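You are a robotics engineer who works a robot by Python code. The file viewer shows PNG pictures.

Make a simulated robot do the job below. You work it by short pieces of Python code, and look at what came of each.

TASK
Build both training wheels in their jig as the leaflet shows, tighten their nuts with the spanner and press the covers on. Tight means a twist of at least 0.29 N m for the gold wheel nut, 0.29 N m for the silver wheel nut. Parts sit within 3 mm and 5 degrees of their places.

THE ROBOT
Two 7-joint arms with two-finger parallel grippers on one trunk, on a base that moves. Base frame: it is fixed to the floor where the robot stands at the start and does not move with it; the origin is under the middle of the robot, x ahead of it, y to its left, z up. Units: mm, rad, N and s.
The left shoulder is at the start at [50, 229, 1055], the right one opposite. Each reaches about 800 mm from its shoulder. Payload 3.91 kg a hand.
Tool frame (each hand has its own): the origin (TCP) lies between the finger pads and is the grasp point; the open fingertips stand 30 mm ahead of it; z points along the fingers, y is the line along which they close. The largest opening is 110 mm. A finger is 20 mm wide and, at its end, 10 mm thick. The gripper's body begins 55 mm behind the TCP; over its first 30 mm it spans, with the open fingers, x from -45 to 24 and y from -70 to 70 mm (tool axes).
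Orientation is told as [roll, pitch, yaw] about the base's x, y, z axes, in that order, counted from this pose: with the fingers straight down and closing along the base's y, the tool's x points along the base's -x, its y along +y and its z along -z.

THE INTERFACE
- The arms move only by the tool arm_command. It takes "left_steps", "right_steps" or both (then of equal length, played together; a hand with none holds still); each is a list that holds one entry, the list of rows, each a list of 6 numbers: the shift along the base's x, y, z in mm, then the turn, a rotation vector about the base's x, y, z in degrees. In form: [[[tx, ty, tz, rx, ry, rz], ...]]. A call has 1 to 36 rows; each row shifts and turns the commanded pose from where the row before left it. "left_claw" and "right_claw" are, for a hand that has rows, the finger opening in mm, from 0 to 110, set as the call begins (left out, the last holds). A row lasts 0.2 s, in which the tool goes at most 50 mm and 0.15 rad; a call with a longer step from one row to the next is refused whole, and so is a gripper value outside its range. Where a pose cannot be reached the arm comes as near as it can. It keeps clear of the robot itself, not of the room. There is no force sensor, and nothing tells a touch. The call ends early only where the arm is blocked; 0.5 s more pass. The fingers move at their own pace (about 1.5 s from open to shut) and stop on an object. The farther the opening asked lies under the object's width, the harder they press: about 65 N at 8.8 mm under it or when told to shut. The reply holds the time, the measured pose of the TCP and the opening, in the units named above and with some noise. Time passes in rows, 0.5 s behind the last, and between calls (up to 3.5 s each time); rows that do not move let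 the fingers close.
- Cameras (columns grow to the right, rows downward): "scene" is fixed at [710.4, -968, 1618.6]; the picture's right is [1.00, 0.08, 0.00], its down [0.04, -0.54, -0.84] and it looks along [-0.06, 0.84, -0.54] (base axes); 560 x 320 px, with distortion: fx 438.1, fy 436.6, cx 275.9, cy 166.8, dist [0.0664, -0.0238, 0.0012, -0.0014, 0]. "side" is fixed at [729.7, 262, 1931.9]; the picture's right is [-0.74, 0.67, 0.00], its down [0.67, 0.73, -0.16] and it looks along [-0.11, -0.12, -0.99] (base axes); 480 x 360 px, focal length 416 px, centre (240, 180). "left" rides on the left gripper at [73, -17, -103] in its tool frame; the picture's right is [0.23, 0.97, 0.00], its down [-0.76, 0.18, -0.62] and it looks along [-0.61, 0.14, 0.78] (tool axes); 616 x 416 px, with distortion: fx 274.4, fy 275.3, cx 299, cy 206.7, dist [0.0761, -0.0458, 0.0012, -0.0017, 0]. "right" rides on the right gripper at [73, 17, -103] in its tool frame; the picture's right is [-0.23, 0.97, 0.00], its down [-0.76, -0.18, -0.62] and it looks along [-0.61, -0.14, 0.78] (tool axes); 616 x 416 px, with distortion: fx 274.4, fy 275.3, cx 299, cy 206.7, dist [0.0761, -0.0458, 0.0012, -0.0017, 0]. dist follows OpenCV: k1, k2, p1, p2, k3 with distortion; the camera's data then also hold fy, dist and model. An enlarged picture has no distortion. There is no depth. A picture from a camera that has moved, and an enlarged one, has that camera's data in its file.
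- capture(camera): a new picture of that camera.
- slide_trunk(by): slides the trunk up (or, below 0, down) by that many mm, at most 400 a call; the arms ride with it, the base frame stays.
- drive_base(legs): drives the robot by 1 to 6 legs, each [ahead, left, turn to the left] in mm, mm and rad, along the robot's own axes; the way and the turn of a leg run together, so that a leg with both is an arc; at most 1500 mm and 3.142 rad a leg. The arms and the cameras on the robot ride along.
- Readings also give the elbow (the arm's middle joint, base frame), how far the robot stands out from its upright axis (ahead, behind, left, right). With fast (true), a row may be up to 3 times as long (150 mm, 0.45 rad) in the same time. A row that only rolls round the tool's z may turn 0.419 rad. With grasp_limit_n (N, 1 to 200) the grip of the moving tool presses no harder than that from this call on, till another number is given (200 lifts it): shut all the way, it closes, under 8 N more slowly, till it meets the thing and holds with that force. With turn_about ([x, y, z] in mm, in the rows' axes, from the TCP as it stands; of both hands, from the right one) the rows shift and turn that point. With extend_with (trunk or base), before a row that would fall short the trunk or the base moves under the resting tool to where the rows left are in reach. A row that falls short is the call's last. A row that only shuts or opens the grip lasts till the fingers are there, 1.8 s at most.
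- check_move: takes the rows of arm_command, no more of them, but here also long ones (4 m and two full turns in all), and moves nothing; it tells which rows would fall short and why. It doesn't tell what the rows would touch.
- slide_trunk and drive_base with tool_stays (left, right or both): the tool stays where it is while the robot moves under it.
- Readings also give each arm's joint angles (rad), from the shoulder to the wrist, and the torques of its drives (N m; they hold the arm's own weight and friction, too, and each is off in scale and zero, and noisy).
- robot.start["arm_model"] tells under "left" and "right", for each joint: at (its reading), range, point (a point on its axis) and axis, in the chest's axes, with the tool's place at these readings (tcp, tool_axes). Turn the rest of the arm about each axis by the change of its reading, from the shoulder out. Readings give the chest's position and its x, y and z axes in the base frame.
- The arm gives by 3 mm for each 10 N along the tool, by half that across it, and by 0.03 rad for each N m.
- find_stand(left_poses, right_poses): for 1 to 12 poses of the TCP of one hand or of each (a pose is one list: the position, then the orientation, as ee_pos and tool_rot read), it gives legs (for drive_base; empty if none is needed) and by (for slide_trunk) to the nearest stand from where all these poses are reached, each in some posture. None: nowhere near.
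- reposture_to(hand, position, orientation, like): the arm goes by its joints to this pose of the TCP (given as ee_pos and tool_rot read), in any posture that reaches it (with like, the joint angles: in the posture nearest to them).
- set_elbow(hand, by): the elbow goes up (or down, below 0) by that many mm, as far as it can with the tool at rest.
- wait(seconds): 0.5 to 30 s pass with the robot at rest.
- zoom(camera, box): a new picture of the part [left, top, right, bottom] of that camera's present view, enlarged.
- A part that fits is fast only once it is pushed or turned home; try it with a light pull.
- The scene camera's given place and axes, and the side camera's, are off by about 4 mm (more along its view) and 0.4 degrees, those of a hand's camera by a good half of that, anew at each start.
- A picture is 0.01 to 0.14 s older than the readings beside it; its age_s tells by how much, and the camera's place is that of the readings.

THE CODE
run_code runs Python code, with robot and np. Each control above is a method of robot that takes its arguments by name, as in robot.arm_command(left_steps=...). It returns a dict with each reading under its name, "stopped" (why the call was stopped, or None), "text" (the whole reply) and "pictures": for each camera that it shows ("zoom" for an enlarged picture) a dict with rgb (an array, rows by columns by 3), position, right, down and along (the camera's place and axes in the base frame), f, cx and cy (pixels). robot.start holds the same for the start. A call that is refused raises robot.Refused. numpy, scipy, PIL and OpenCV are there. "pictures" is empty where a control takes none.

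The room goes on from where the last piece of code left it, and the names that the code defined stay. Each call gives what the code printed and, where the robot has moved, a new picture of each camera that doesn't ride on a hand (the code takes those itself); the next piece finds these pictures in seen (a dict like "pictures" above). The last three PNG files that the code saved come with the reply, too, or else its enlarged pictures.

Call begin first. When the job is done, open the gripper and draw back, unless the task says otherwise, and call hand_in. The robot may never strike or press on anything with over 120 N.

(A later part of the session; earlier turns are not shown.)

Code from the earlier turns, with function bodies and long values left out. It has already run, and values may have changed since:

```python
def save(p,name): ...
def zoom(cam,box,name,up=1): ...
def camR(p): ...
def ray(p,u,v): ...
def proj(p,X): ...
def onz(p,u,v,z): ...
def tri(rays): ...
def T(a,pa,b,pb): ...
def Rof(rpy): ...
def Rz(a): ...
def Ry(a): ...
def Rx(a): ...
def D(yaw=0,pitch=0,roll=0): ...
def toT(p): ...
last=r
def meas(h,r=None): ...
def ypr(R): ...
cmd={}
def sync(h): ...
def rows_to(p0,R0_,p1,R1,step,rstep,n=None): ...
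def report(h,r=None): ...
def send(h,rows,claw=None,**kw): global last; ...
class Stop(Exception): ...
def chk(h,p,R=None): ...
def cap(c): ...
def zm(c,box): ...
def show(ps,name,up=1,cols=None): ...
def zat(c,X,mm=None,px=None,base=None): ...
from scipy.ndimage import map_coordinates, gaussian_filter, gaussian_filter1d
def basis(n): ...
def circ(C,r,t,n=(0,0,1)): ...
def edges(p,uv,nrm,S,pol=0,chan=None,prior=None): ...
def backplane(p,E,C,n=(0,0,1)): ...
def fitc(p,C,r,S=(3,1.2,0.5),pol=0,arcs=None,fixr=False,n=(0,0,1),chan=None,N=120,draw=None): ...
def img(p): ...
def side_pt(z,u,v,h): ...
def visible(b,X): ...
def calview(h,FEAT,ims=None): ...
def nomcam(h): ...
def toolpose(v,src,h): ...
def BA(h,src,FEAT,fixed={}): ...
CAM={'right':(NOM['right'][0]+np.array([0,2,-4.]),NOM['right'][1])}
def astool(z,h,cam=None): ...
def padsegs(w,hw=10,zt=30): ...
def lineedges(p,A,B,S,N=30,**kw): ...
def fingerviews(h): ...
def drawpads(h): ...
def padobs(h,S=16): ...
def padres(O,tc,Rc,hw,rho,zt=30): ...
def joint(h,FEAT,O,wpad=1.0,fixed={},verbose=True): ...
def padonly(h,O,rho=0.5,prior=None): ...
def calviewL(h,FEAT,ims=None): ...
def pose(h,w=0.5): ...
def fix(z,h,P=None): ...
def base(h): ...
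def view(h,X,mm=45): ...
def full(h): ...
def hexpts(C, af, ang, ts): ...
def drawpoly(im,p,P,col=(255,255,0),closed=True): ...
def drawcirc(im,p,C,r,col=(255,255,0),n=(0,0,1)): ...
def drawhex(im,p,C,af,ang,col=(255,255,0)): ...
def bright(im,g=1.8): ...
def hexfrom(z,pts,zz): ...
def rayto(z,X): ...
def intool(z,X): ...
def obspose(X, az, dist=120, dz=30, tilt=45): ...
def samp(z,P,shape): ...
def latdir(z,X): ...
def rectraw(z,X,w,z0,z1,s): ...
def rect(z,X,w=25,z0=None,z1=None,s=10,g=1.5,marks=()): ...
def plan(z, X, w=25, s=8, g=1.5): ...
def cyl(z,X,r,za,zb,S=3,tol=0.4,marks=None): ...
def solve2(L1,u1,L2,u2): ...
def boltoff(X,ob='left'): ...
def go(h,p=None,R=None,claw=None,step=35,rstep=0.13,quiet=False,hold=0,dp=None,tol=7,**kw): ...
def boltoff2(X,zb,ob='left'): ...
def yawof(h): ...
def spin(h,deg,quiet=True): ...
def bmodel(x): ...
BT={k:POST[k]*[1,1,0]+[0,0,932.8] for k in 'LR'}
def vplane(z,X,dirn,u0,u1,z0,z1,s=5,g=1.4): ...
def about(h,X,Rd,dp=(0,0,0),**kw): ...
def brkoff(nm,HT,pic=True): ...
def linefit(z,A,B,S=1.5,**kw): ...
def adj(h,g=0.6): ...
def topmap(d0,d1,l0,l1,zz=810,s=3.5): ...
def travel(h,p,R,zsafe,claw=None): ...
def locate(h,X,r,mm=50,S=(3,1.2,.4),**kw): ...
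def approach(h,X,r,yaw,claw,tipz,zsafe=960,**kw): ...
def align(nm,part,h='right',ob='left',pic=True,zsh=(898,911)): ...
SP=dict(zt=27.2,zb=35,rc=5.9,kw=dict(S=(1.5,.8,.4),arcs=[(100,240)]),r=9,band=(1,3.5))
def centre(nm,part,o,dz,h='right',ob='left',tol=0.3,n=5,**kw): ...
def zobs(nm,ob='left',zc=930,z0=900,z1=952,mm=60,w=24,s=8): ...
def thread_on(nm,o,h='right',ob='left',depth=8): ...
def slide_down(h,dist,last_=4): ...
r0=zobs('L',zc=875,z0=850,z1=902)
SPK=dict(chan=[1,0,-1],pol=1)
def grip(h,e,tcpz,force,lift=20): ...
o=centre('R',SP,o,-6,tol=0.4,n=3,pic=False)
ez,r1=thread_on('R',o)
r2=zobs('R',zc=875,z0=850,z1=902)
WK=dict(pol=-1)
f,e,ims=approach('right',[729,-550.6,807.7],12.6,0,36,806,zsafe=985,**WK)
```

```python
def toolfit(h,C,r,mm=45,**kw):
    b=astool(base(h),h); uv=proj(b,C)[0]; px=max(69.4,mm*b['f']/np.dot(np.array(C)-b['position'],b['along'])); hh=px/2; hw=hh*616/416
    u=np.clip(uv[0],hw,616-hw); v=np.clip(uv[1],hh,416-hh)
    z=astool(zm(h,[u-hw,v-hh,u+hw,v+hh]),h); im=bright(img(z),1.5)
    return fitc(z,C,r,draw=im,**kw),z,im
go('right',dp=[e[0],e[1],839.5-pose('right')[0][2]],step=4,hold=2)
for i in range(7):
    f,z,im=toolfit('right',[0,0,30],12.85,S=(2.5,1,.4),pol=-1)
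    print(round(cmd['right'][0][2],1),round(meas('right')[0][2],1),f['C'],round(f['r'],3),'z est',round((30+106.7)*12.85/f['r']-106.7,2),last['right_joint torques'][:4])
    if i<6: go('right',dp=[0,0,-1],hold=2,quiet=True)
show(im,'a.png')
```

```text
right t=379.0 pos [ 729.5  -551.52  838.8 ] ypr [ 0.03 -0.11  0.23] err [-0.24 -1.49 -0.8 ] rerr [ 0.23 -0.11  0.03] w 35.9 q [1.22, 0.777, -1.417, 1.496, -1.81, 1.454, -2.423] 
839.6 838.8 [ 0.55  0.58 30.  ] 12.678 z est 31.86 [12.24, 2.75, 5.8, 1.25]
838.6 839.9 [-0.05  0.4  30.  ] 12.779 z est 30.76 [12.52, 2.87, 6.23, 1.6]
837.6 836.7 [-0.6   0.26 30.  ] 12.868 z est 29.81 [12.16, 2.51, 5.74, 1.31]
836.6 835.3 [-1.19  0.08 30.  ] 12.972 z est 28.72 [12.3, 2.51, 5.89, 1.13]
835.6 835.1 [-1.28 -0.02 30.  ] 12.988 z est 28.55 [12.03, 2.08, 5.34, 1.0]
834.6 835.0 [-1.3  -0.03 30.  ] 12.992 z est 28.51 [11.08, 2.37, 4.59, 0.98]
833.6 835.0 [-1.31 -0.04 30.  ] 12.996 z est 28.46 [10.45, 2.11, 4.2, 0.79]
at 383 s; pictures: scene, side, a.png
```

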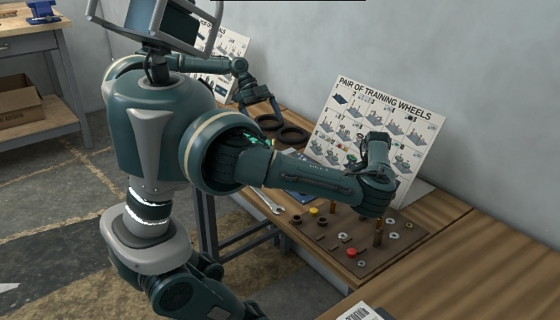

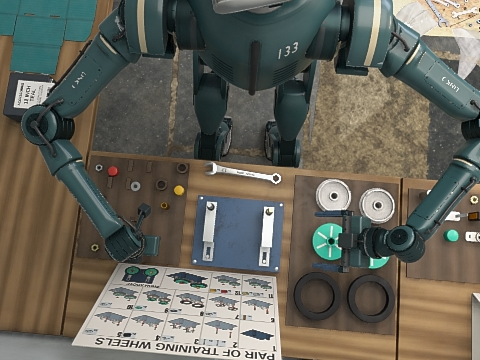

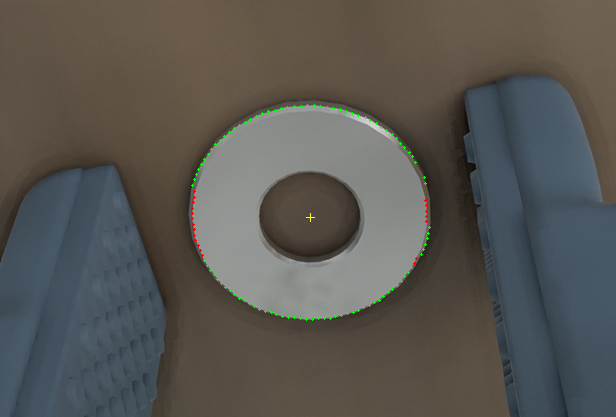

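```python
go('right',dp=[0,0,2.7],hold=2)
f,z,im=toolfit('right',[0,0,30],12.85,S=(2.5,1,.4),pol=-1); print('z est',round((30+106.7)*12.85/f['r']-106.7,2))
go('right',claw=0,hold=3,grasp_limit_n=20)
go('right',dp=[0,0,15],step=3,hold=1,quiet=True)
f,z,im=toolfit('right',[0,0,29],12.85,S=(2.5,1,.4),pol=-1,arcs=[(-50,50),(130,230)]); print(f,last['right_gripper_width'])
show(im,'a.png')
```

```text
right t=383.9 pos [ 728.07 -551.02  835.1 ] ypr [-0.03  0.06  0.11] err [-1.68 -0.98 -1.2 ] rerr [ 0.11  0.06 -0.03] w 35.9 q [1.253, 0.78, -1.466, 1.497, -1.785, 1.435, -2.416] 
z est 28.5
right t=385.9 pos [ 728.01 -549.75  837.  ] ypr [-0.03  0.06  0.11] err [-1.73  0.29  0.7 ] rerr [ 0.11  0.06 -0.03] w 23.4 q [1.255, 0.777, -1.466, 1.496, -1.785, 1.435, -2.416] 
{'C': array([-3.52, -0.13, 29.  ]), 'r': 12.904829420979732, 'inl': np.float64(0.92), 'rms': 0.033} 23.4
at 387 s; pictures: scene, side, a.png
```

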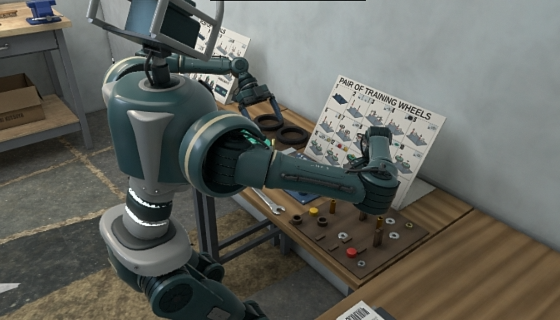

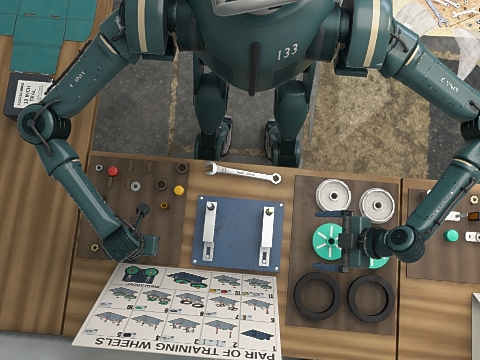

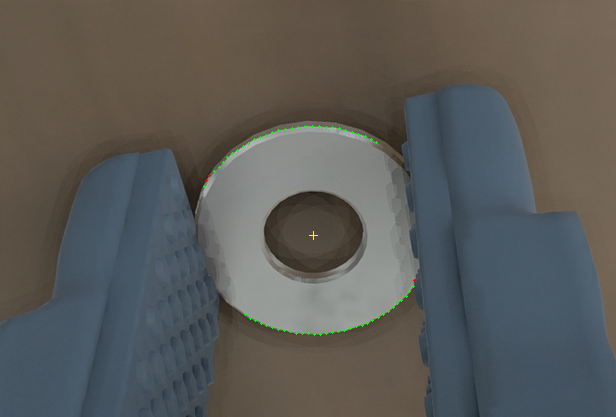

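```python
def walign(nm,x0,h='right',ob='left',pic=True):
    X=BT[nm]; p,R=pose(h); zt=p[2]-28.4
    a=view(h,[X[0],X[1],zt-10],50); b=view(ob,[X[0],X[1],930],60); La=latdir(a,X); Lb=latdir(b,X); im=bright(img(a),1.5); mb=[]
    f=fitc(a,p+R@np.array([x0,0,28.4]),5.45,S=(1.2,.6,.3),arcs=[(100,240)],draw=im)
    fo=fitc(a,p+R@np.array([x0,0,28.9]),12.85,S=(1.2,.6,.3),arcs=[(-60,40),(120,220)],draw=im)
    ca=cyl(a,X,5,893,906,tol=0.25,S=2.5)
    best=None
    for dx in (-1.2,0,1.2):
        g_=fitc(a,np.r_[f['C'][:2]+[dx,0],X[2]],4.92,S=(0.8,0.5,.3),arcs=[(-70,40)],fixr=True,chan=[1,0,-1] if nm=='L' else None,pol=-1 if nm=='L' else 0)
        if g_ and (best is None or g_['inl']>best['inl']): best=g_
    drawcirc(im,a,best['C'],4.92,(255,0,255))
    cb=cyl(b,X,5,906,914,marks=mb,tol=0.25,S=3)
    # finger edges in the watcher's view give the tool's place
    Pn=p+R@np.array([0,17,25.]); 
    o1=(f['C']-best['C'])[:2]
    print(f"hole {f['r']:.2f} {f['inl']} tool {intool(a,f['C'])} outer {fo['r']:.2f} {fo['inl']} {intool(a,fo['C'])} top {best['inl']} lat {(f['C']-X)@La-ca['u']:.2f} vs {o1@La[:2]:.2f} off {o1} gap {p[2]-30-X[2]:.1f} obs bolt {cb['u']}")
    if pic: show([rect(b,X,24,905,950,s=9,marks=mb+[(cb['u']-12.85,930,945),(cb['u']+12.85,930,945)]),im],'a.png')
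    return o1
travel('right',[BT['L'][0]-3.4,BT['L'][1],968],D(0),995)
o=walign('L',-3.3)
```

```text
hole 5.46 0.96 tool [-3.27 -0.07 28.4 ] outer 13.14 0.95 [-3.19 -0.12 28.9 ] top 1.0 lat 0.16 vs 0.11 off [-0.15 -0.08] gap 4.1 obs bolt 1.43
at 392 s; pictures: scene, side, a.png
```

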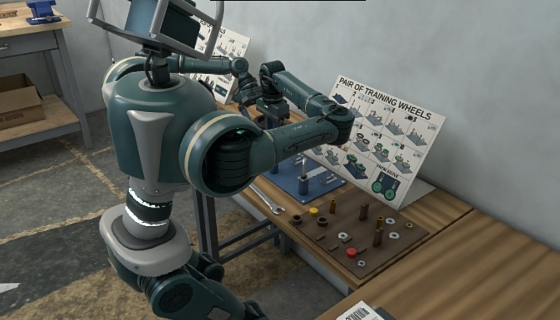

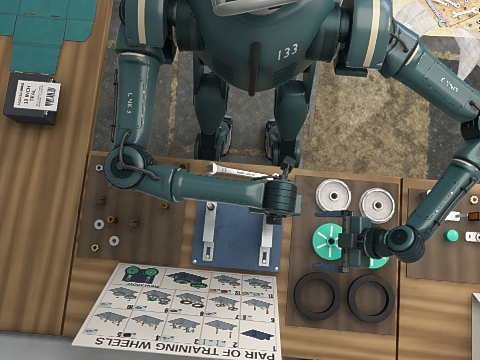

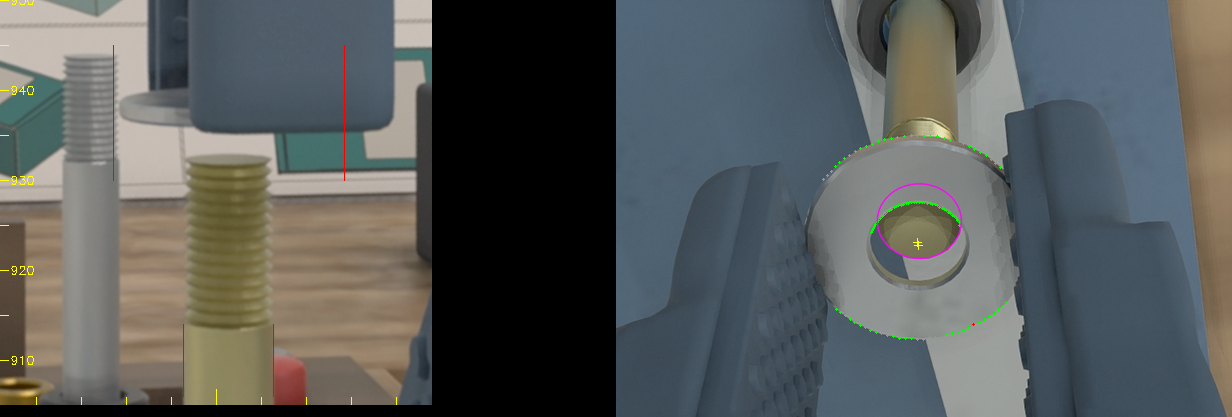

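```python
def walign(nm,x0,gap=None,h='right',ob='left',pic=True):
    X=BT[nm]; p,R=pose(h); zt=p[2]-28.4
    a=view(h,[X[0],X[1],zt-10],50); b=view(ob,[X[0],X[1],930],60); La=latdir(a,X); Lb=latdir(b,X); im=bright(img(a),1.5); mb=[]
    cb=cyl(b,X,5,906,914,marks=mb,tol=0.25,S=3)
    # gap from the watcher: bolt top and finger bottom
    ri,us,vs=rectraw(b,X,24,920,950,20); ri=ri.astype(float)
    def zedge(u0,u1,za,zb,chan):
        pr=ri[:,(us>u0)&(us<u1)].mean(1); g_=np.linalg.norm(gaussian_filter1d(pr,2.5,axis=0,order=1),axis=1); k=np.where((vs>za)&(vs<zb))[0]; return vs[k[g_[k].argmax()]]
    f=fitc(a,p+R@np.array([x0,0,28.4]),5.45,S=(1.2,.6,.3),arcs=[(100,240)],draw=im)
    ztop=X[2] if gap is None else zt-1.7-gap
    best=None
    for dx in (-1.2,0,1.2):
        g_=fitc(a,np.r_[f['C'][:2]+[dx,0],ztop],4.92,S=(0.8,0.5,.3),arcs=[(-70,40)],fixr=True,chan=[1,0,-1] if nm=='L' else None,pol=-1 if nm=='L' else 0)
        if g_ and (best is None or g_['inl']>best['inl']): best=g_
    drawcirc(im,a,best['C'],4.92,(255,0,255))
    ca=cyl(a,X,5,893,906,tol=0.25,S=2.5)
    o1=(f['C']-best['C'])[:2]
    print(f"hole {f['r']:.2f} {f['inl']} tool {intool(a,f['C'])} top {best['inl']} lat {(f['C']-X)@La-ca['u']:.2f} vs {o1@La[:2]:.2f} off {o1} gap {zt-1.7-ztop:.1f}")
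    if pic: show([rect(b,X,24,905,950,s=9,marks=mb+[(cb['u']-12.8,930,945),(cb['u']+12.8,930,945)]),im],'a.png')
    return o1
go('right',dp=[0.6,0,-3],hold=3,quiet=True)
o=walign('L',-3.3,2.0)
```

```text
hole 5.46 1.0 tool [-3.27 -0.07 28.4 ] top 1.0 lat 0.51 vs 0.49 off [ 0.01 -0.51] gap 2.0
at 393 s; pictures: scene, side, a.png
```

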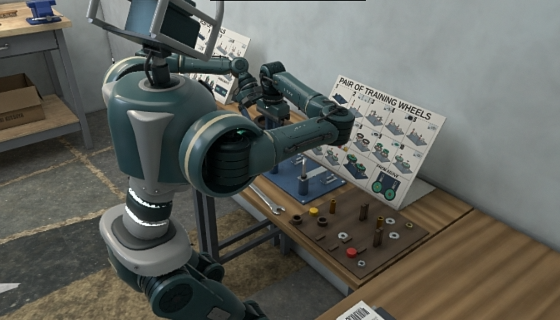

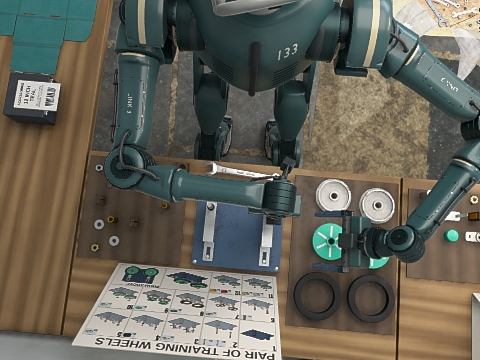

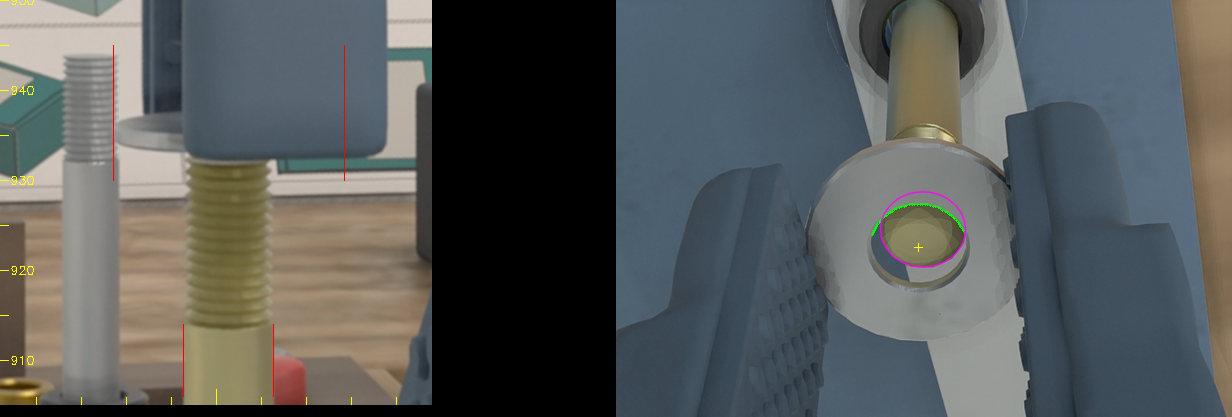

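```python
def wcentre(nm,x0,gap,o,n=5,tol=0.3):
    for i in range(n):
        if np.linalg.norm(o)<tol: break
        assert np.linalg.norm(o)<2.5
        go('right',dp=[-o[0]*0.7,-o[1]*0.7,0],hold=2,quiet=True); o=walign(nm,x0,gap,pic=False)
    return o
o=wcentre('L',-3.3,2.0,o)
go('right',dp=[-o[0]*0.5,-o[1]*0.5,-4.5],step=0.8,hold=2)
f,z,im=toolfit('right',[-3.3,0,28.9],12.9,S=(1.5,.7,.3),arcs=[(-50,50),(130,230)]); print(f)
show([zobs('L'),im],'a.png')
```

```text
hole 5.47 1.0 tool [-3.28 -0.06 28.4 ] top 1.0 lat 0.52 vs 0.50 off [-0.01 -0.51] gap 2.0
hole 5.46 0.96 tool [-3.27 -0.07 28.4 ] top 1.0 lat -0.24 vs -0.27 off [-0.14  0.31] gap 2.0
hole 5.46 0.96 tool [-3.26 -0.07 28.4 ] top 1.0 lat -0.17 vs -0.20 off [-0.12  0.23] gap 2.0
right t=396.9 pos [ 616.07 -231.08  959.9 ] ypr [-0.03  0.06  0.11] err [-1.19 -0.04  0.24] rerr [ 0.11  0.06 -0.03] w 23.4 q [1.478, 0.059, -1.445, 1.574, -1.663, 1.689, -1.632] 
{'C': array([-3.49, -0.13, 28.9 ]), 'r': 12.903317687052617, 'inl': np.float64(0.79), 'rms': 0.04}
at 397 s; pictures: scene, side, a.png
```

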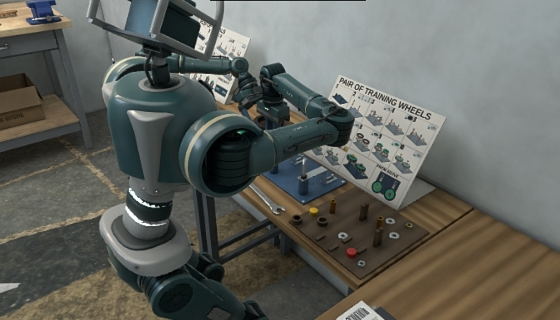

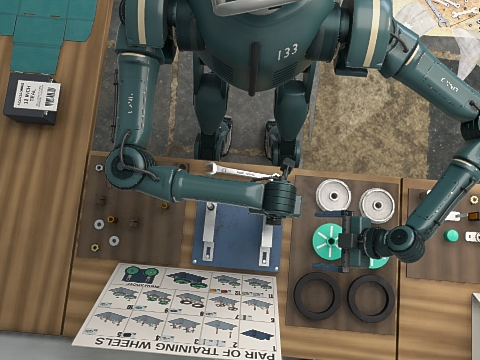

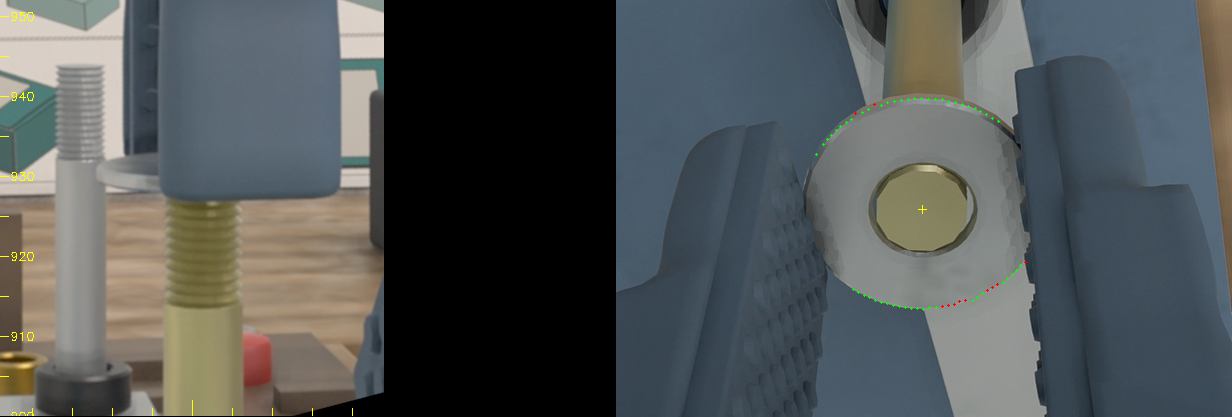

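```python
def pickwasher(X,yaw,claw=36,zsafe=985):
    f,e,ims=approach('right',X,12.85,yaw,claw,806,zsafe=zsafe,pol=-1)
    go('right',dp=[e[0],e[1],839.5-pose('right')[0][2]],step=4,hold=2,quiet=True)
    f,z,im=toolfit('right',[0,0,31.5],12.85,S=(2.5,1,.4),pol=-1); ze=(31.5+106.7)*12.85/f['r']-106.7
    Ct=CAM['right'][0]+(f['C']-CAM['right'][0])*12.85/f['r']; print('washer in tool',Ct,f['inl']); assert 29<ze<35 and f['inl']>0.6
    R=cmd['right'][1]
    go('right',dp=R[:,0]*Ct[0]+R[:,1]*Ct[1]+[0,0,-(ze-28.5)-0.25],step=1.2,hold=2,quiet=True)
    f,z,im0=toolfit('right',[0,0,28.5],12.85,S=(2.5,1,.4),pol=-1); print('at mat',f['C'],(28.5+106.7)*12.85/f['r']-106.7)
    go('right',claw=0,hold=3,grasp_limit_n=20,quiet=True)
    go('right',dp=[0,0,15],step=3,hold=1,quiet=True)
    f,z,im=toolfit('right',[0,0,29],12.85,S=(4,1.5,.4),pol=-1,arcs=[(-50,50),(130,230)]); print('held',f,last['right_gripper_width'])
    assert last['right_gripper_width']>20
    return f['C'][0]+0.2,im
slide_down('right',56.3)
go('right',claw=34,hold=2,quiet=True)
go('right',dp=[0,0,85],step=15,quiet=True)
r2=zobs('L',zc=875,z0=850,z1=902)
x0,im=pickwasher([727,-635.7,807.7],0)
travel('right',[BT['R'][0]+x0,BT['R'][1],968],D(0),995)
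o=walign('R',x0)
show([r2,im],'b.png')
```

```text
right t=401.3 pos [ 615.06 -230.7   903.4 ] ypr [-0.03  0.06  0.11] err [-2.2   0.35  0.04] rerr [ 0.11  0.06 -0.03] w 23.4 q [1.395, 0.065, -1.527, 1.564, -1.747, 1.599, -1.644] 
high {'C': array([ 726.35, -635.68,  807.7 ]), 'r': 12.826854636159124, 'inl': np.float64(0.95), 'rms': 0.061}
low {'C': array([ 726.92, -635.88,  807.7 ]), 'r': 12.909399655850361, 'inl': np.float64(0.95), 'rms': 0.05} [-0.17 -0.35 40.75]
washer in tool [ 0.48 -0.12 31.32] 0.92
at mat [-0.15  0.59 28.5 ] 28.62138758463037
held {'C': array([-1.74, -0.1 , 29.  ]), 'r': 12.919714154252024, 'inl': np.float64(0.97), 'rms': 0.031} 23.5
hole 5.45 0.96 tool [-1.47 -0.07 28.4 ] top 0.92 lat -0.28 vs -0.24 off [0.59 0.1 ] gap 4.9
at 420 s; pictures: scene, side, a.png, b.png
```

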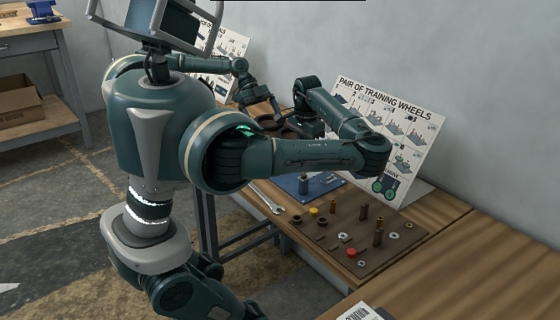

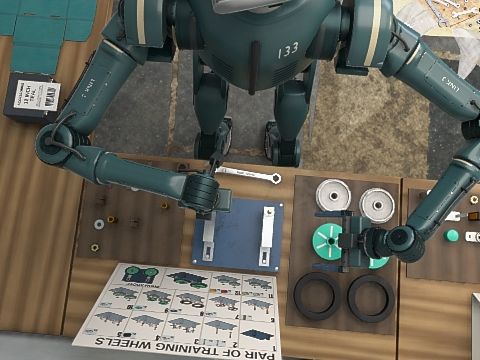

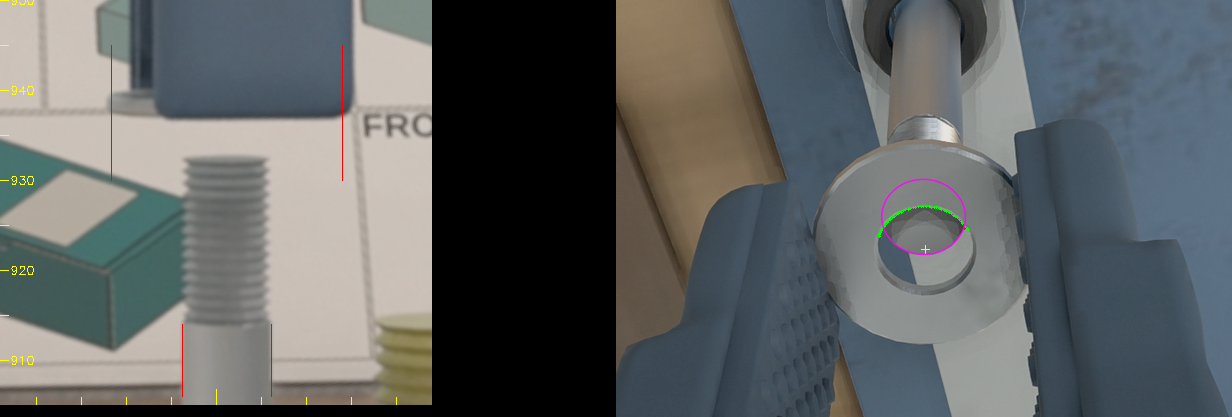

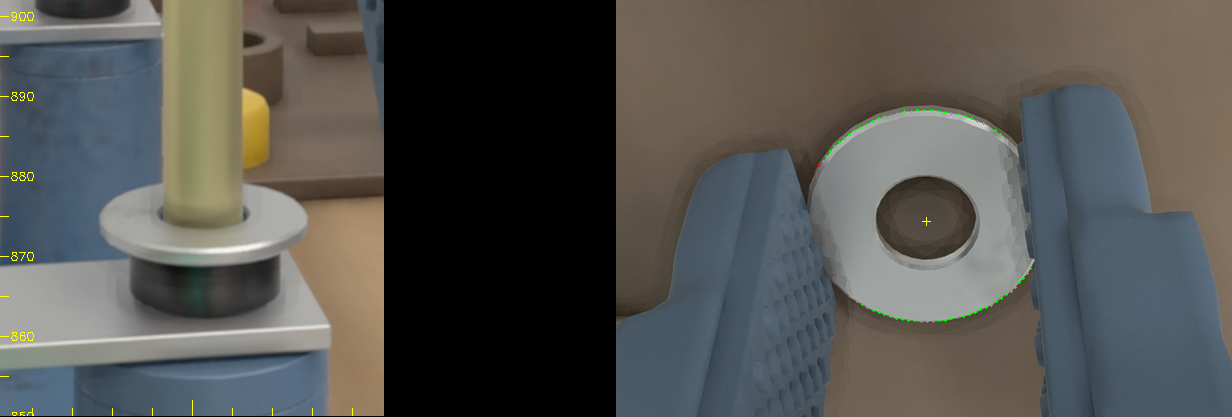

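```python
go('right',dp=[-0.4,-0.15,-3.5],hold=3,quiet=True)
o=walign('R',x0,2.0,pic=False); o=wcentre('R',x0,2.0,o)
go('right',dp=[-o[0]*0.5,-o[1]*0.5,-4.5],step=0.8,hold=2)
f,z,im=toolfit('right',[x0,0,28.9],12.9,S=(1.5,.7,.3),arcs=[(-50,50),(130,230)]); print(f)
show([zobs('R'),im],'a.png')
```

```text
hole 5.45 1.0 tool [-1.46 -0.06 28.4 ] top 0.89 lat 0.42 vs 0.48 off [-0.76 -0.31] gap 2.0
hole 5.43 1.0 tool [-1.44 -0.07 28.4 ] top 0.86 lat 0.28 vs -0.04 off [ 0.45 -0.07] gap 2.0
hole 5.44 1.0 tool [-1.45 -0.08 28.4 ] top 0.83 lat 0.24 vs 0.32 off [-0.48 -0.21] gap 2.0
hole 5.44 1.0 tool [-1.45 -0.07 28.4 ] top 0.83 lat 0.26 vs 0.36 off [-0.48 -0.25] gap 2.0
hole 5.45 0.96 tool [-1.47 -0.08 28.4 ] top 0.81 lat -0.59 vs -0.04 off [-1.99  0.56] gap 2.0
hole 5.44 0.96 tool [-1.46 -0.07 28.4 ] top 0.97 lat -0.29 vs -0.24 off [ 1.01 -0.01] gap 2.0
right t=426.0 pos [ 620.12 -381.8   960.3 ] ypr [-0.03 -0.11  0.06] err [ 0.43 -1.44  0.48] rerr [ 0.06 -0.11 -0.03] w 23.5 q [1.429, 0.534, -1.403, 1.929, -1.653, 1.7, -1.756] 
{'C': array([-1.68, -0.28, 28.9 ]), 'r': 12.877504789436387, 'inl': np.float64(0.95), 'rms': 0.064}
at 426 s; pictures: scene, side, a.png
```

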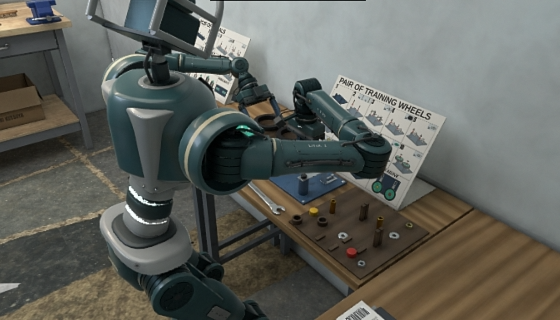

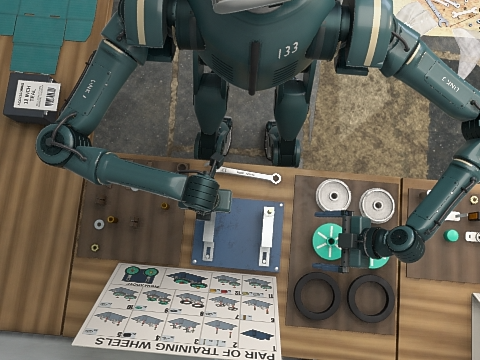

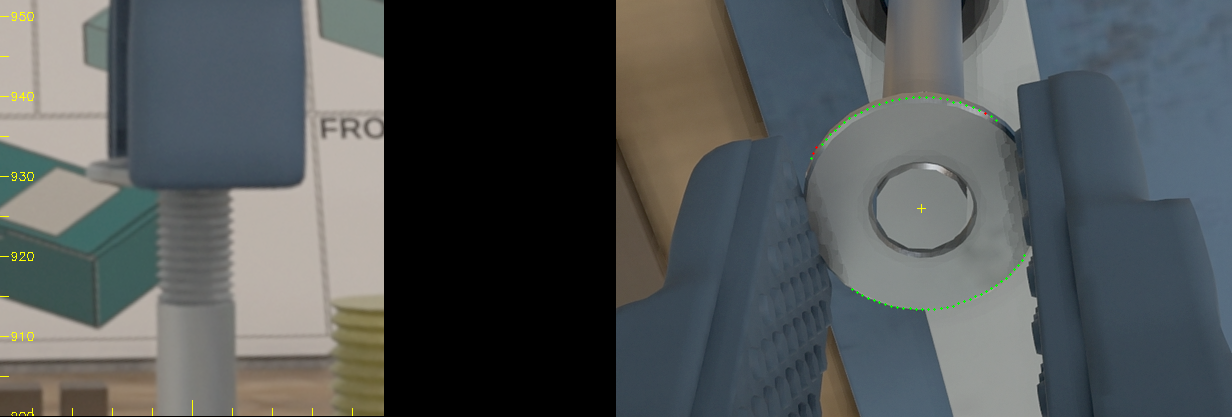

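```python
go('right',dp=[-0.7,0,0],hold=1,quiet=True)
slide_down('right',56.3)
go('right',claw=34,hold=2,quiet=True)
go('right',dp=[0,0,85],step=15,quiet=True)
r2=zobs('R',zc=875,z0=850,z1=902)
f,e,ims=approach('right',[624,-506,848.7],7.6,0,28,840,zsafe=985,pol=-1)
grip('right',e,853,20,lift=30)
SL=dict(zt=4.5,zb=47,rc=7.6,kw=dict(S=(1.5,.8,.4),arcs=[(-70,50),(120,220)]),r=7.7,band=(1.5,8),mm=75)
travel('right',[BT['L'][0],BT['L'][1],987],D(0),1010)
o=align('L',SL)
show([r2,ims[1]],'b.png')
```

```text
right t=431.3 pos [ 617.34 -379.65  903.9 ] ypr [-0.03 -0.11  0.06] err [-1.65  0.71  0.38] rerr [ 0.06 -0.11 -0.03] w 23.5 q [1.337, 0.538, -1.477, 1.915, -1.77, 1.611, -1.77] 
high {'C': array([ 623.66, -505.17,  848.7 ]), 'r': 7.952738415634332, 'inl': np.float64(0.73), 'rms': 0.065}
low {'C': array([ 624.24, -505.44,  848.7 ]), 'r': 8.019347550040143, 'inl': np.float64(0.81), 'rms': 0.066} [-0.94 -0.06 33.8 ]
right t=439.5 pos [ 623.77 -506.06  853.9 ] ypr [ 0.14 -0.11  0.11] err [-0.82 -0.92  1.4 ] rerr [ 0.11 -0.11  0.14] w 28.4 q [1.216, 0.899, -1.484, 1.974, -1.85, 1.48, -2.059] 
right t=441.9 pos [ 623.84 -505.99  853.9 ] ypr [ 0.14 -0.23  0.11] err [-0.75 -0.85  1.4 ] rerr [ 0.11 -0.23  0.14] w 14.6 q [1.216, 0.899, -1.484, 1.974, -1.85, 1.48, -2.058] 
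own inl 0.81 r 7.60 tool [ 0.13 -0.    4.5 ] bolt {'u': 0.28, 'r': 5.0, 'g': (11.4, 22.2)} | obs bolt {'u': 1.18, 'r': 5.0, 'g': (7.3, 14.3)} part {'u': 1.65, 'r': 8.03, 'g': (41.1, 30.9)} | off [-0.4   0.45] zb 940.9
at 448 s; pictures: scene, side, a.png, b.png
```

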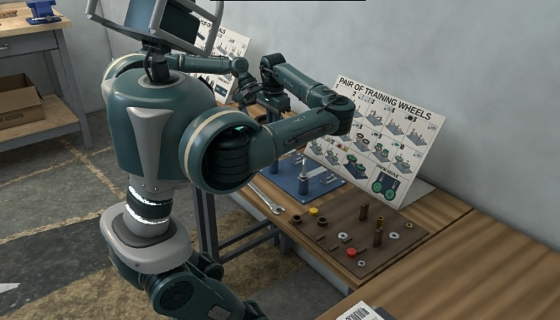

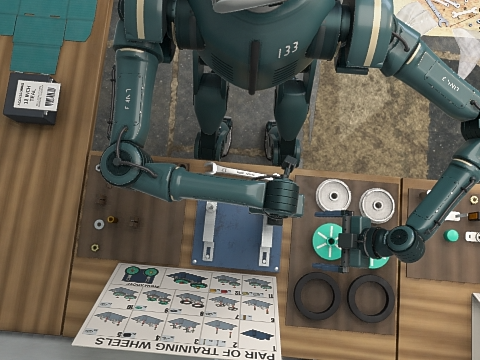

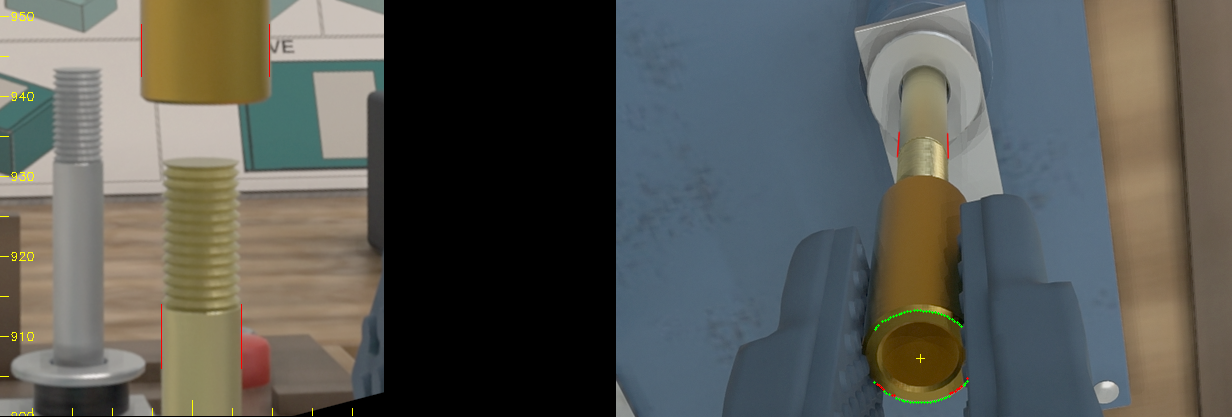

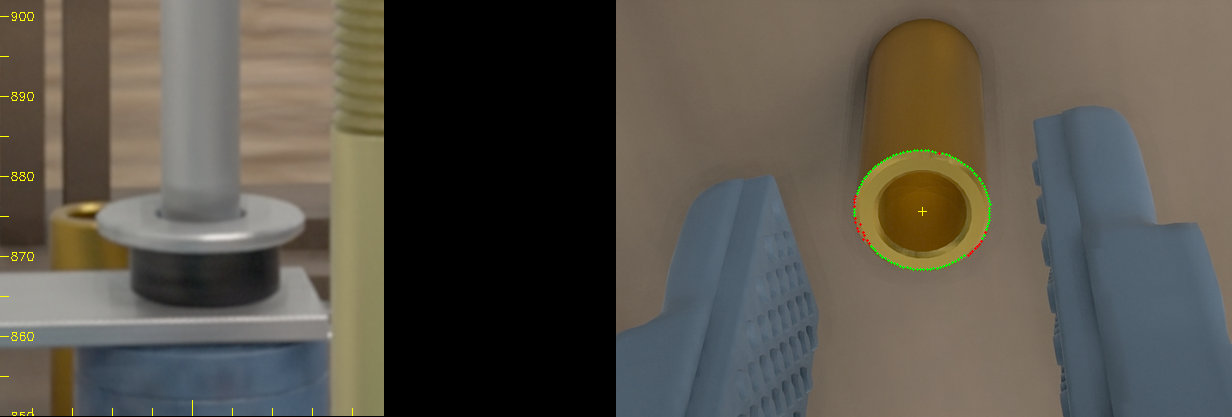

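```python
SL=dict(zt=46.5,zb=47,rc=8.0,kw=dict(S=(1.2,.7,.4),arcs=[(105,225)],fixr=True),r=8,band=(1.5,8),mm=55)
o=centre('L',SL,o,-5.5,tol=0.35,n=4)
ez,r1=thread_on('L',o)
show(r1,'b.png')
```

```text
own inl 0.98 r 8.00 tool [ 0.48  0.11 46.5 ] bolt {'u': -0.2, 'r': 5.02, 'g': (11.5, 23.4)} | obs bolt {'u': 1.1, 'r': 4.97, 'g': (9.5, 14.9)} part {'u': 0.35, 'r': 8.17, 'g': (49.6, 19.6)} | off [ 0.73 -0.17] zb 935.6
own inl 0.98 r 8.00 tool [ 0.49  0.12 46.5 ] bolt {'u': 0.47, 'r': 5.0, 'g': (10.4, 22.4)} | obs bolt {'u': 1.12, 'r': 5.0, 'g': (10.4, 14.9)} part {'u': 1.23, 'r': 8.2, 'g': (49.6, 19.9)} | off [-0.04  0.43] zb 935.0
own inl 0.95 r 8.00 tool [ 0.48  0.11 46.5 ] bolt {'u': 0.7, 'r': 5.03, 'g': (10.2, 24.6)} | obs bolt {'u': 1.1, 'r': 4.97, 'g': (9.1, 13.5)} part {'u': 1.23, 'r': 8.2, 'g': (45.1, 17.9)} | off [-0.05  0.5 ] zb 935.0
own inl 1.0 r 8.00 tool [ 0.49  0.11 46.5 ] bolt {'u': 0.35, 'r': 5.03, 'g': (10.6, 22.2)} | obs bolt {'u': 1.1, 'r': 4.97, 'g': (10.5, 15.0)} part {'u': 1.65, 'r': 8.18, 'g': (49.7, 19.2)} | off [-0.61 -0.33] zb 935.7
right t=453.4 pos [ 619.59 -232.28  974.7 ] ypr [ 0.14 -0.11  0.11] err [-0.03 -0.65  0.2 ] rerr [ 0.11 -0.11  0.14] w 14.5 q [1.529, 0.065, -1.48, 1.567, -1.614, 1.658, -1.637]
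at 453 s; pictures: scene, side, a.png, b.png
```

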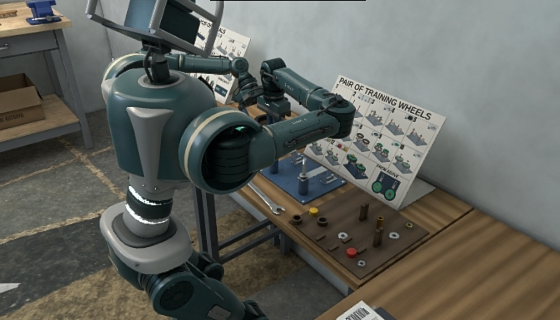

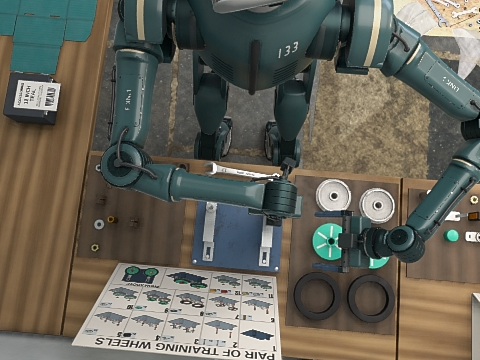

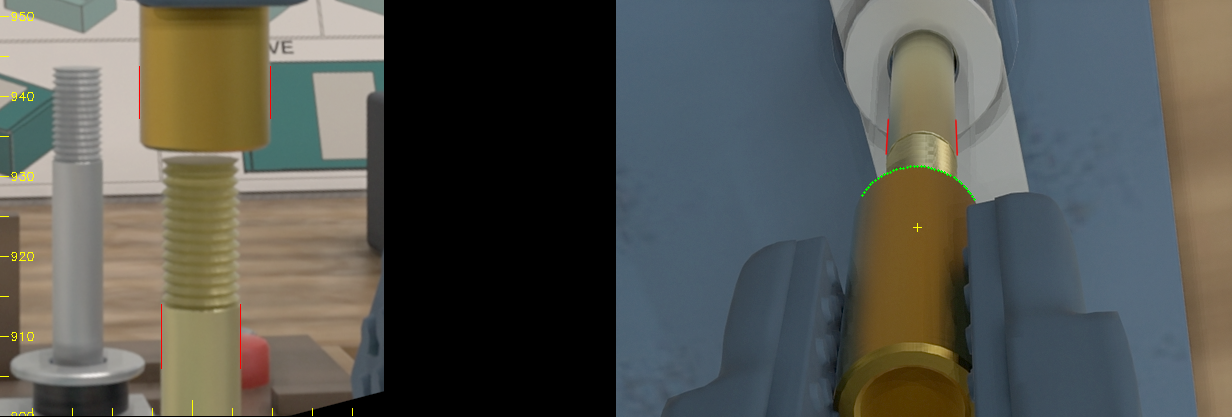

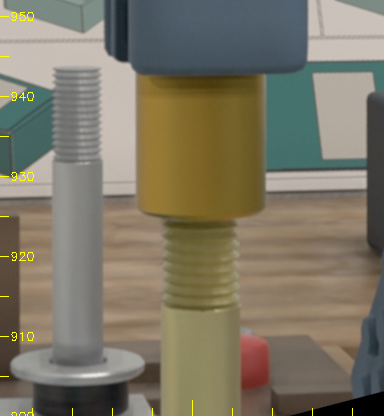

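```python
slide_down('right',53.2)
go('right',claw=28,hold=2,quiet=True)
go('right',dp=[0,0,70],step=15,quiet=True)
r2=zobs('L',zc=900,z0=860,z1=938,mm=90,s=5.3,w=30)
f,e,ims=approach('right',[672.2,-639.9,848.7],8.0,0,28,840,zsafe=990,pol=-1)
grip('right',e,853,20,lift=30)
travel('right',[BT['R'][0],BT['R'][1],987],D(0),1010)
o=align('R',SL)
o=centre('R',SL,o,-5,tol=0.4,n=3)
show([r2,ims[1]],'b.png')
```

```text
right t=457.7 pos [ 619.8 -232.2  923.9] ypr [ 0.09 -0.23  0.  ] err [ 0.18 -0.57  2.6 ] rerr [ 0.   -0.23  0.09] w 14.5 q [1.452, 0.066, -1.553, 1.559, -1.695, 1.578, -1.644] 
high {'C': array([ 672.47, -639.75,  848.7 ]), 'r': 7.993068649711604, 'inl': np.float64(0.77), 'rms': 0.069}
low {'C': array([ 671.71, -640.05,  848.7 ]), 'r': 8.007371263470302, 'inl': np.float64(0.82), 'rms': 0.063} [ 0.82 -0.34 32.8 ]
right t=467.0 pos [ 671.66 -640.43  853.  ] ypr [0.09 0.29 0.34] err [ 0.1  -0.52 -0.5 ] rerr [0.34 0.29 0.09] w 27.5 q [1.223, 1.096, -1.456, 1.702, -1.747, 1.398, -2.525] 
right t=469.0 pos [ 671.73 -640.36  853.1 ] ypr [0.09 0.29 0.34] err [ 0.17 -0.45 -0.4 ] rerr [0.34 0.29 0.09] w 15.7 q [1.223, 1.096, -1.456, 1.702, -1.747, 1.398, -2.525] 
own inl 0.98 r 8.00 tool [-0.07 -0.01 46.5 ] bolt {'u': 0.62, 'r': 5.0, 'g': (9.5, 12.8)} | obs bolt {'u': 1.1, 'r': 4.92, 'g': (20.1, 29.8)} part {'u': 0.85, 'r': 7.97, 'g': (10.9, 36.8)} | off [0.26 0.11] zb 939.4
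own inl 1.0 r 8.00 tool [-0.07 -0.04 46.5 ] bolt {'u': 0.43, 'r': 5.0, 'g': (11.3, 14.2)} | obs bolt {'u': 0.98, 'r': 4.9, 'g': (22.0, 30.5)} part {'u': 0.52, 'r': 8.1, 'g': (34.3, 39.7)} | off [0.47 0.04] zb 934.6
own inl 0.98 r 8.00 tool [-0.08 -0.05 46.5 ] bolt {'u': 0.5, 'r': 5.03, 'g': (13.4, 15.0)} | obs bolt {'u': 0.95, 'r': 4.92, 'g': (21.2, 29.9)} part {'u': 0.5, 'r': 8.07, 'g': (33.4, 38.6)} | off [0.46 0.04] zb 934.6
own inl 1.0 r 8.00 tool [-0.07 -0.05 46.5 ] bolt {'u': 0.53, 'r': 5.0, 'g': (11.0, 15.8)} | obs bolt {'u': 0.9, 'r': 4.92, 'g': (20.0, 28.1)} part {'u': 1.6, 'r': 8.07, 'g': (33.0, 36.5)} | off [-0.71 -0.04] zb 934.7
at 478 s; pictures: scene, side, a.png, b.png
```

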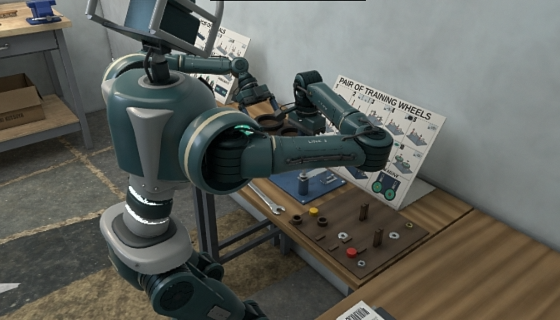

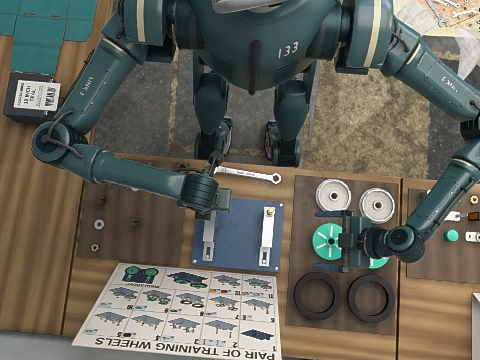

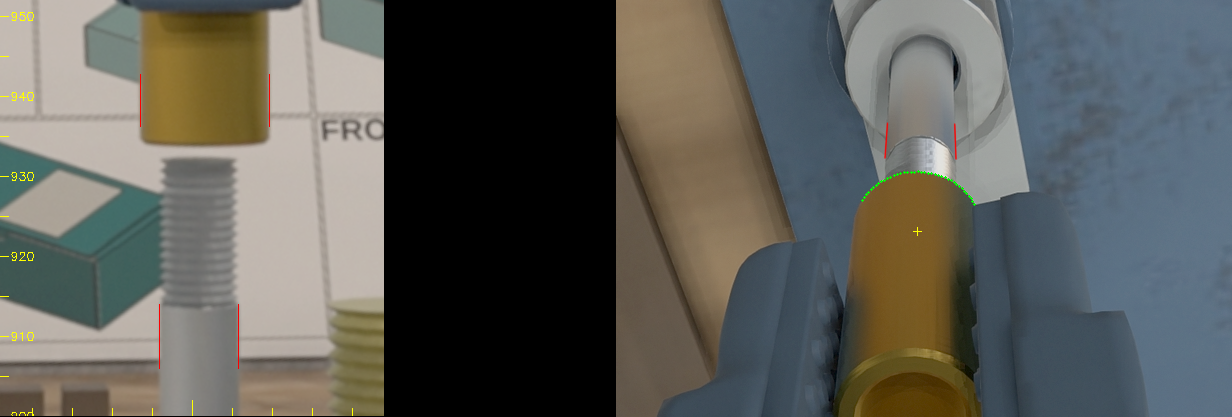

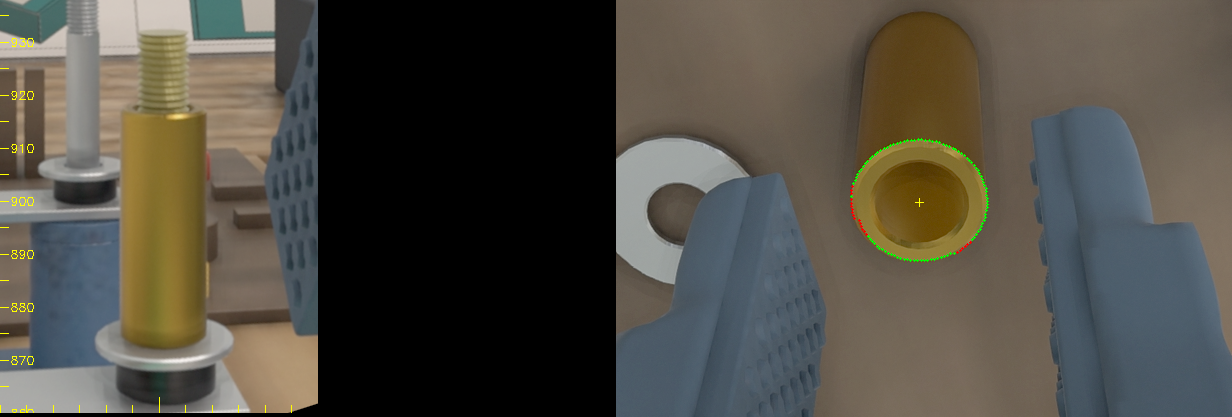

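```python
ez,r1=thread_on('R',o)
assert ez<3
slide_down('right',53.2)
go('right',claw=28,hold=2,quiet=True)
go('right',dp=[0,0,80],step=15,quiet=True)
r2=zobs('R',zc=900,z0=860,z1=938,mm=90,s=5.3,w=30)
go('right',[620,-560,1000],quiet=True)
# low side view of the rims and discs from the left hand
go('left',[680,-60,990],quiet=True)
go('left',[700,-60,930],D(-150,-35),hold=3)
v1=view('left',[558,-59,818],90); v2=view('left',[678,-59,818],90)
show([r2,bright(img(v1),1.2),full('left')],'a.png')
```

```text
right t=479.8 pos [ 619.16 -380.77  973.6 ] ypr [-0.03  0.11  0.17] err [ 0.04  0.43 -0.  ] rerr [ 0.17  0.11 -0.03] w 15.7 q [1.478, 0.534, -1.417, 1.923, -1.607, 1.696, -1.754] 
right t=484.0 pos [ 618.66 -380.58  922.  ] ypr [-0.03  0.06  0.17] err [-0.46  0.62  1.6 ] rerr [ 0.17  0.06 -0.03] w 15.7 q [1.389, 0.539, -1.484, 1.916, -1.717, 1.614, -1.77] 
left t=492.3 pos [699.86 -60.47 929.2 ] ypr [-149.8   -34.84    0.23] err [-0.14 -0.47 -0.8 ] rerr [-0.08 -0.24  0.33] w 110.0 q [1.407, 0.677, -1.482, 1.138, 1.974, -1.833, -2.108]
at 492 s; pictures: scene, side, a.png
```

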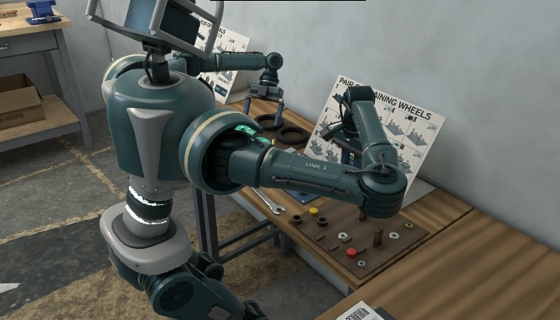

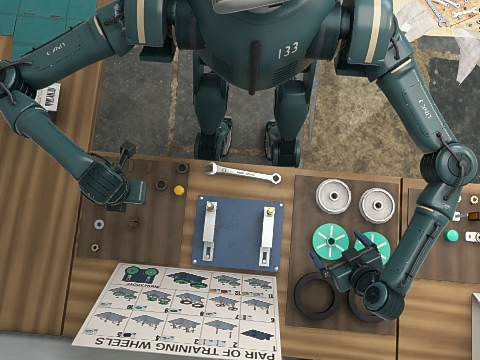

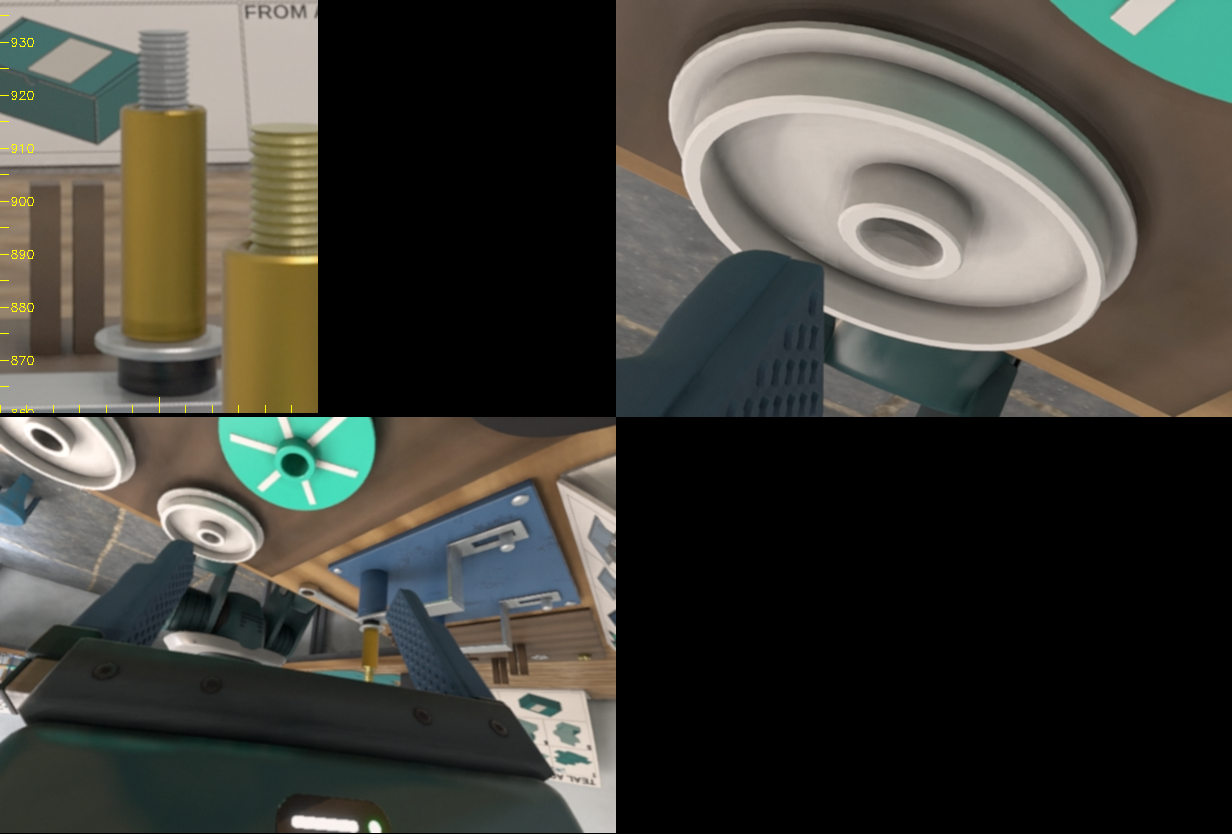

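```python
go('left',[680,-60,970],D(-75),quiet=True)
go('left',[600,-59,930],D(0),hold=3); adj('left')
v3=view('left',[558,-59,820],115); im=bright(img(v3),1.1)
C=np.array([557.5,-58.5,827.])
fh=fitc(v3,C,8.4,S=(3,1.2,.4),pol=1,draw=im); print('hole',fh)
fo=fitc(v3,fh['C'],12.3,S=(1.2,.6,.4),pol=-1,draw=im); print('hub',fo)
fd=fitc(v3,fh['C'],43,S=(1.5,.8,.5),pol=-1,draw=im); print('drum',fd)
fi=fitc(v3,fh['C'],39.8,S=(1.5,.8,.5),pol=1,draw=im); print('drum in',fi)
ff=fitc(v3,np.r_[fh['C'][:2],813],48,S=(2,1,.6),pol=-1,draw=im); print('flange',ff)
im1=bright(img(v1),1.1)
Xh=onz(v1,900-616,241,827); g=fitc(v1,Xh,12.3,S=(1.2,.6),pol=-1,draw=im1); print(g,tri([rayto(v1,g['C']),rayto(v3,fo['C'])]))
show([im,im1,rect(v1,C,55,795,850,s=5.5)],'a.png')
```

```text
left t=497.8 pos [599.23 -60.58 928.9 ] ypr [0.2  0.   0.34] err [-0.77 -1.58 -1.1 ] rerr [0.34 0.   0.2 ] w 110.0 q [1.491, 1.056, -1.588, 2.107, 1.491, -1.522, 1.049] 
hole {'C': array([556.62, -57.9 , 827.  ]), 'r': 8.501909245972897, 'inl': np.float64(0.94), 'rms': 0.031}
hub {'C': array([556.46, -57.92, 827.  ]), 'r': 12.803207605196677, 'inl': np.float64(0.78), 'rms': 0.055}
drum {'C': array([557.35, -57.13, 827.  ]), 'r': 42.624169026439176, 'inl': np.float64(0.25), 'rms': 0.084}
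drum in {'C': array([556.77, -57.85, 827.  ]), 'r': 39.099969659722206, 'inl': np.float64(0.68), 'rms': 0.048}
flange {'C': array([557.29, -57.63, 813.  ]), 'r': 48.4405776923701, 'inl': np.float64(0.7), 'rms': 0.048}
{'C': array([555.47, -57.56, 827.  ]), 'r': 12.533240408540042, 'inl': np.float64(0.7), 'rms': 0.057} (array([556.29, -57.65, 827.42]), [0.33, 0.33])
at 498 s; pictures: scene, side, a.png
```

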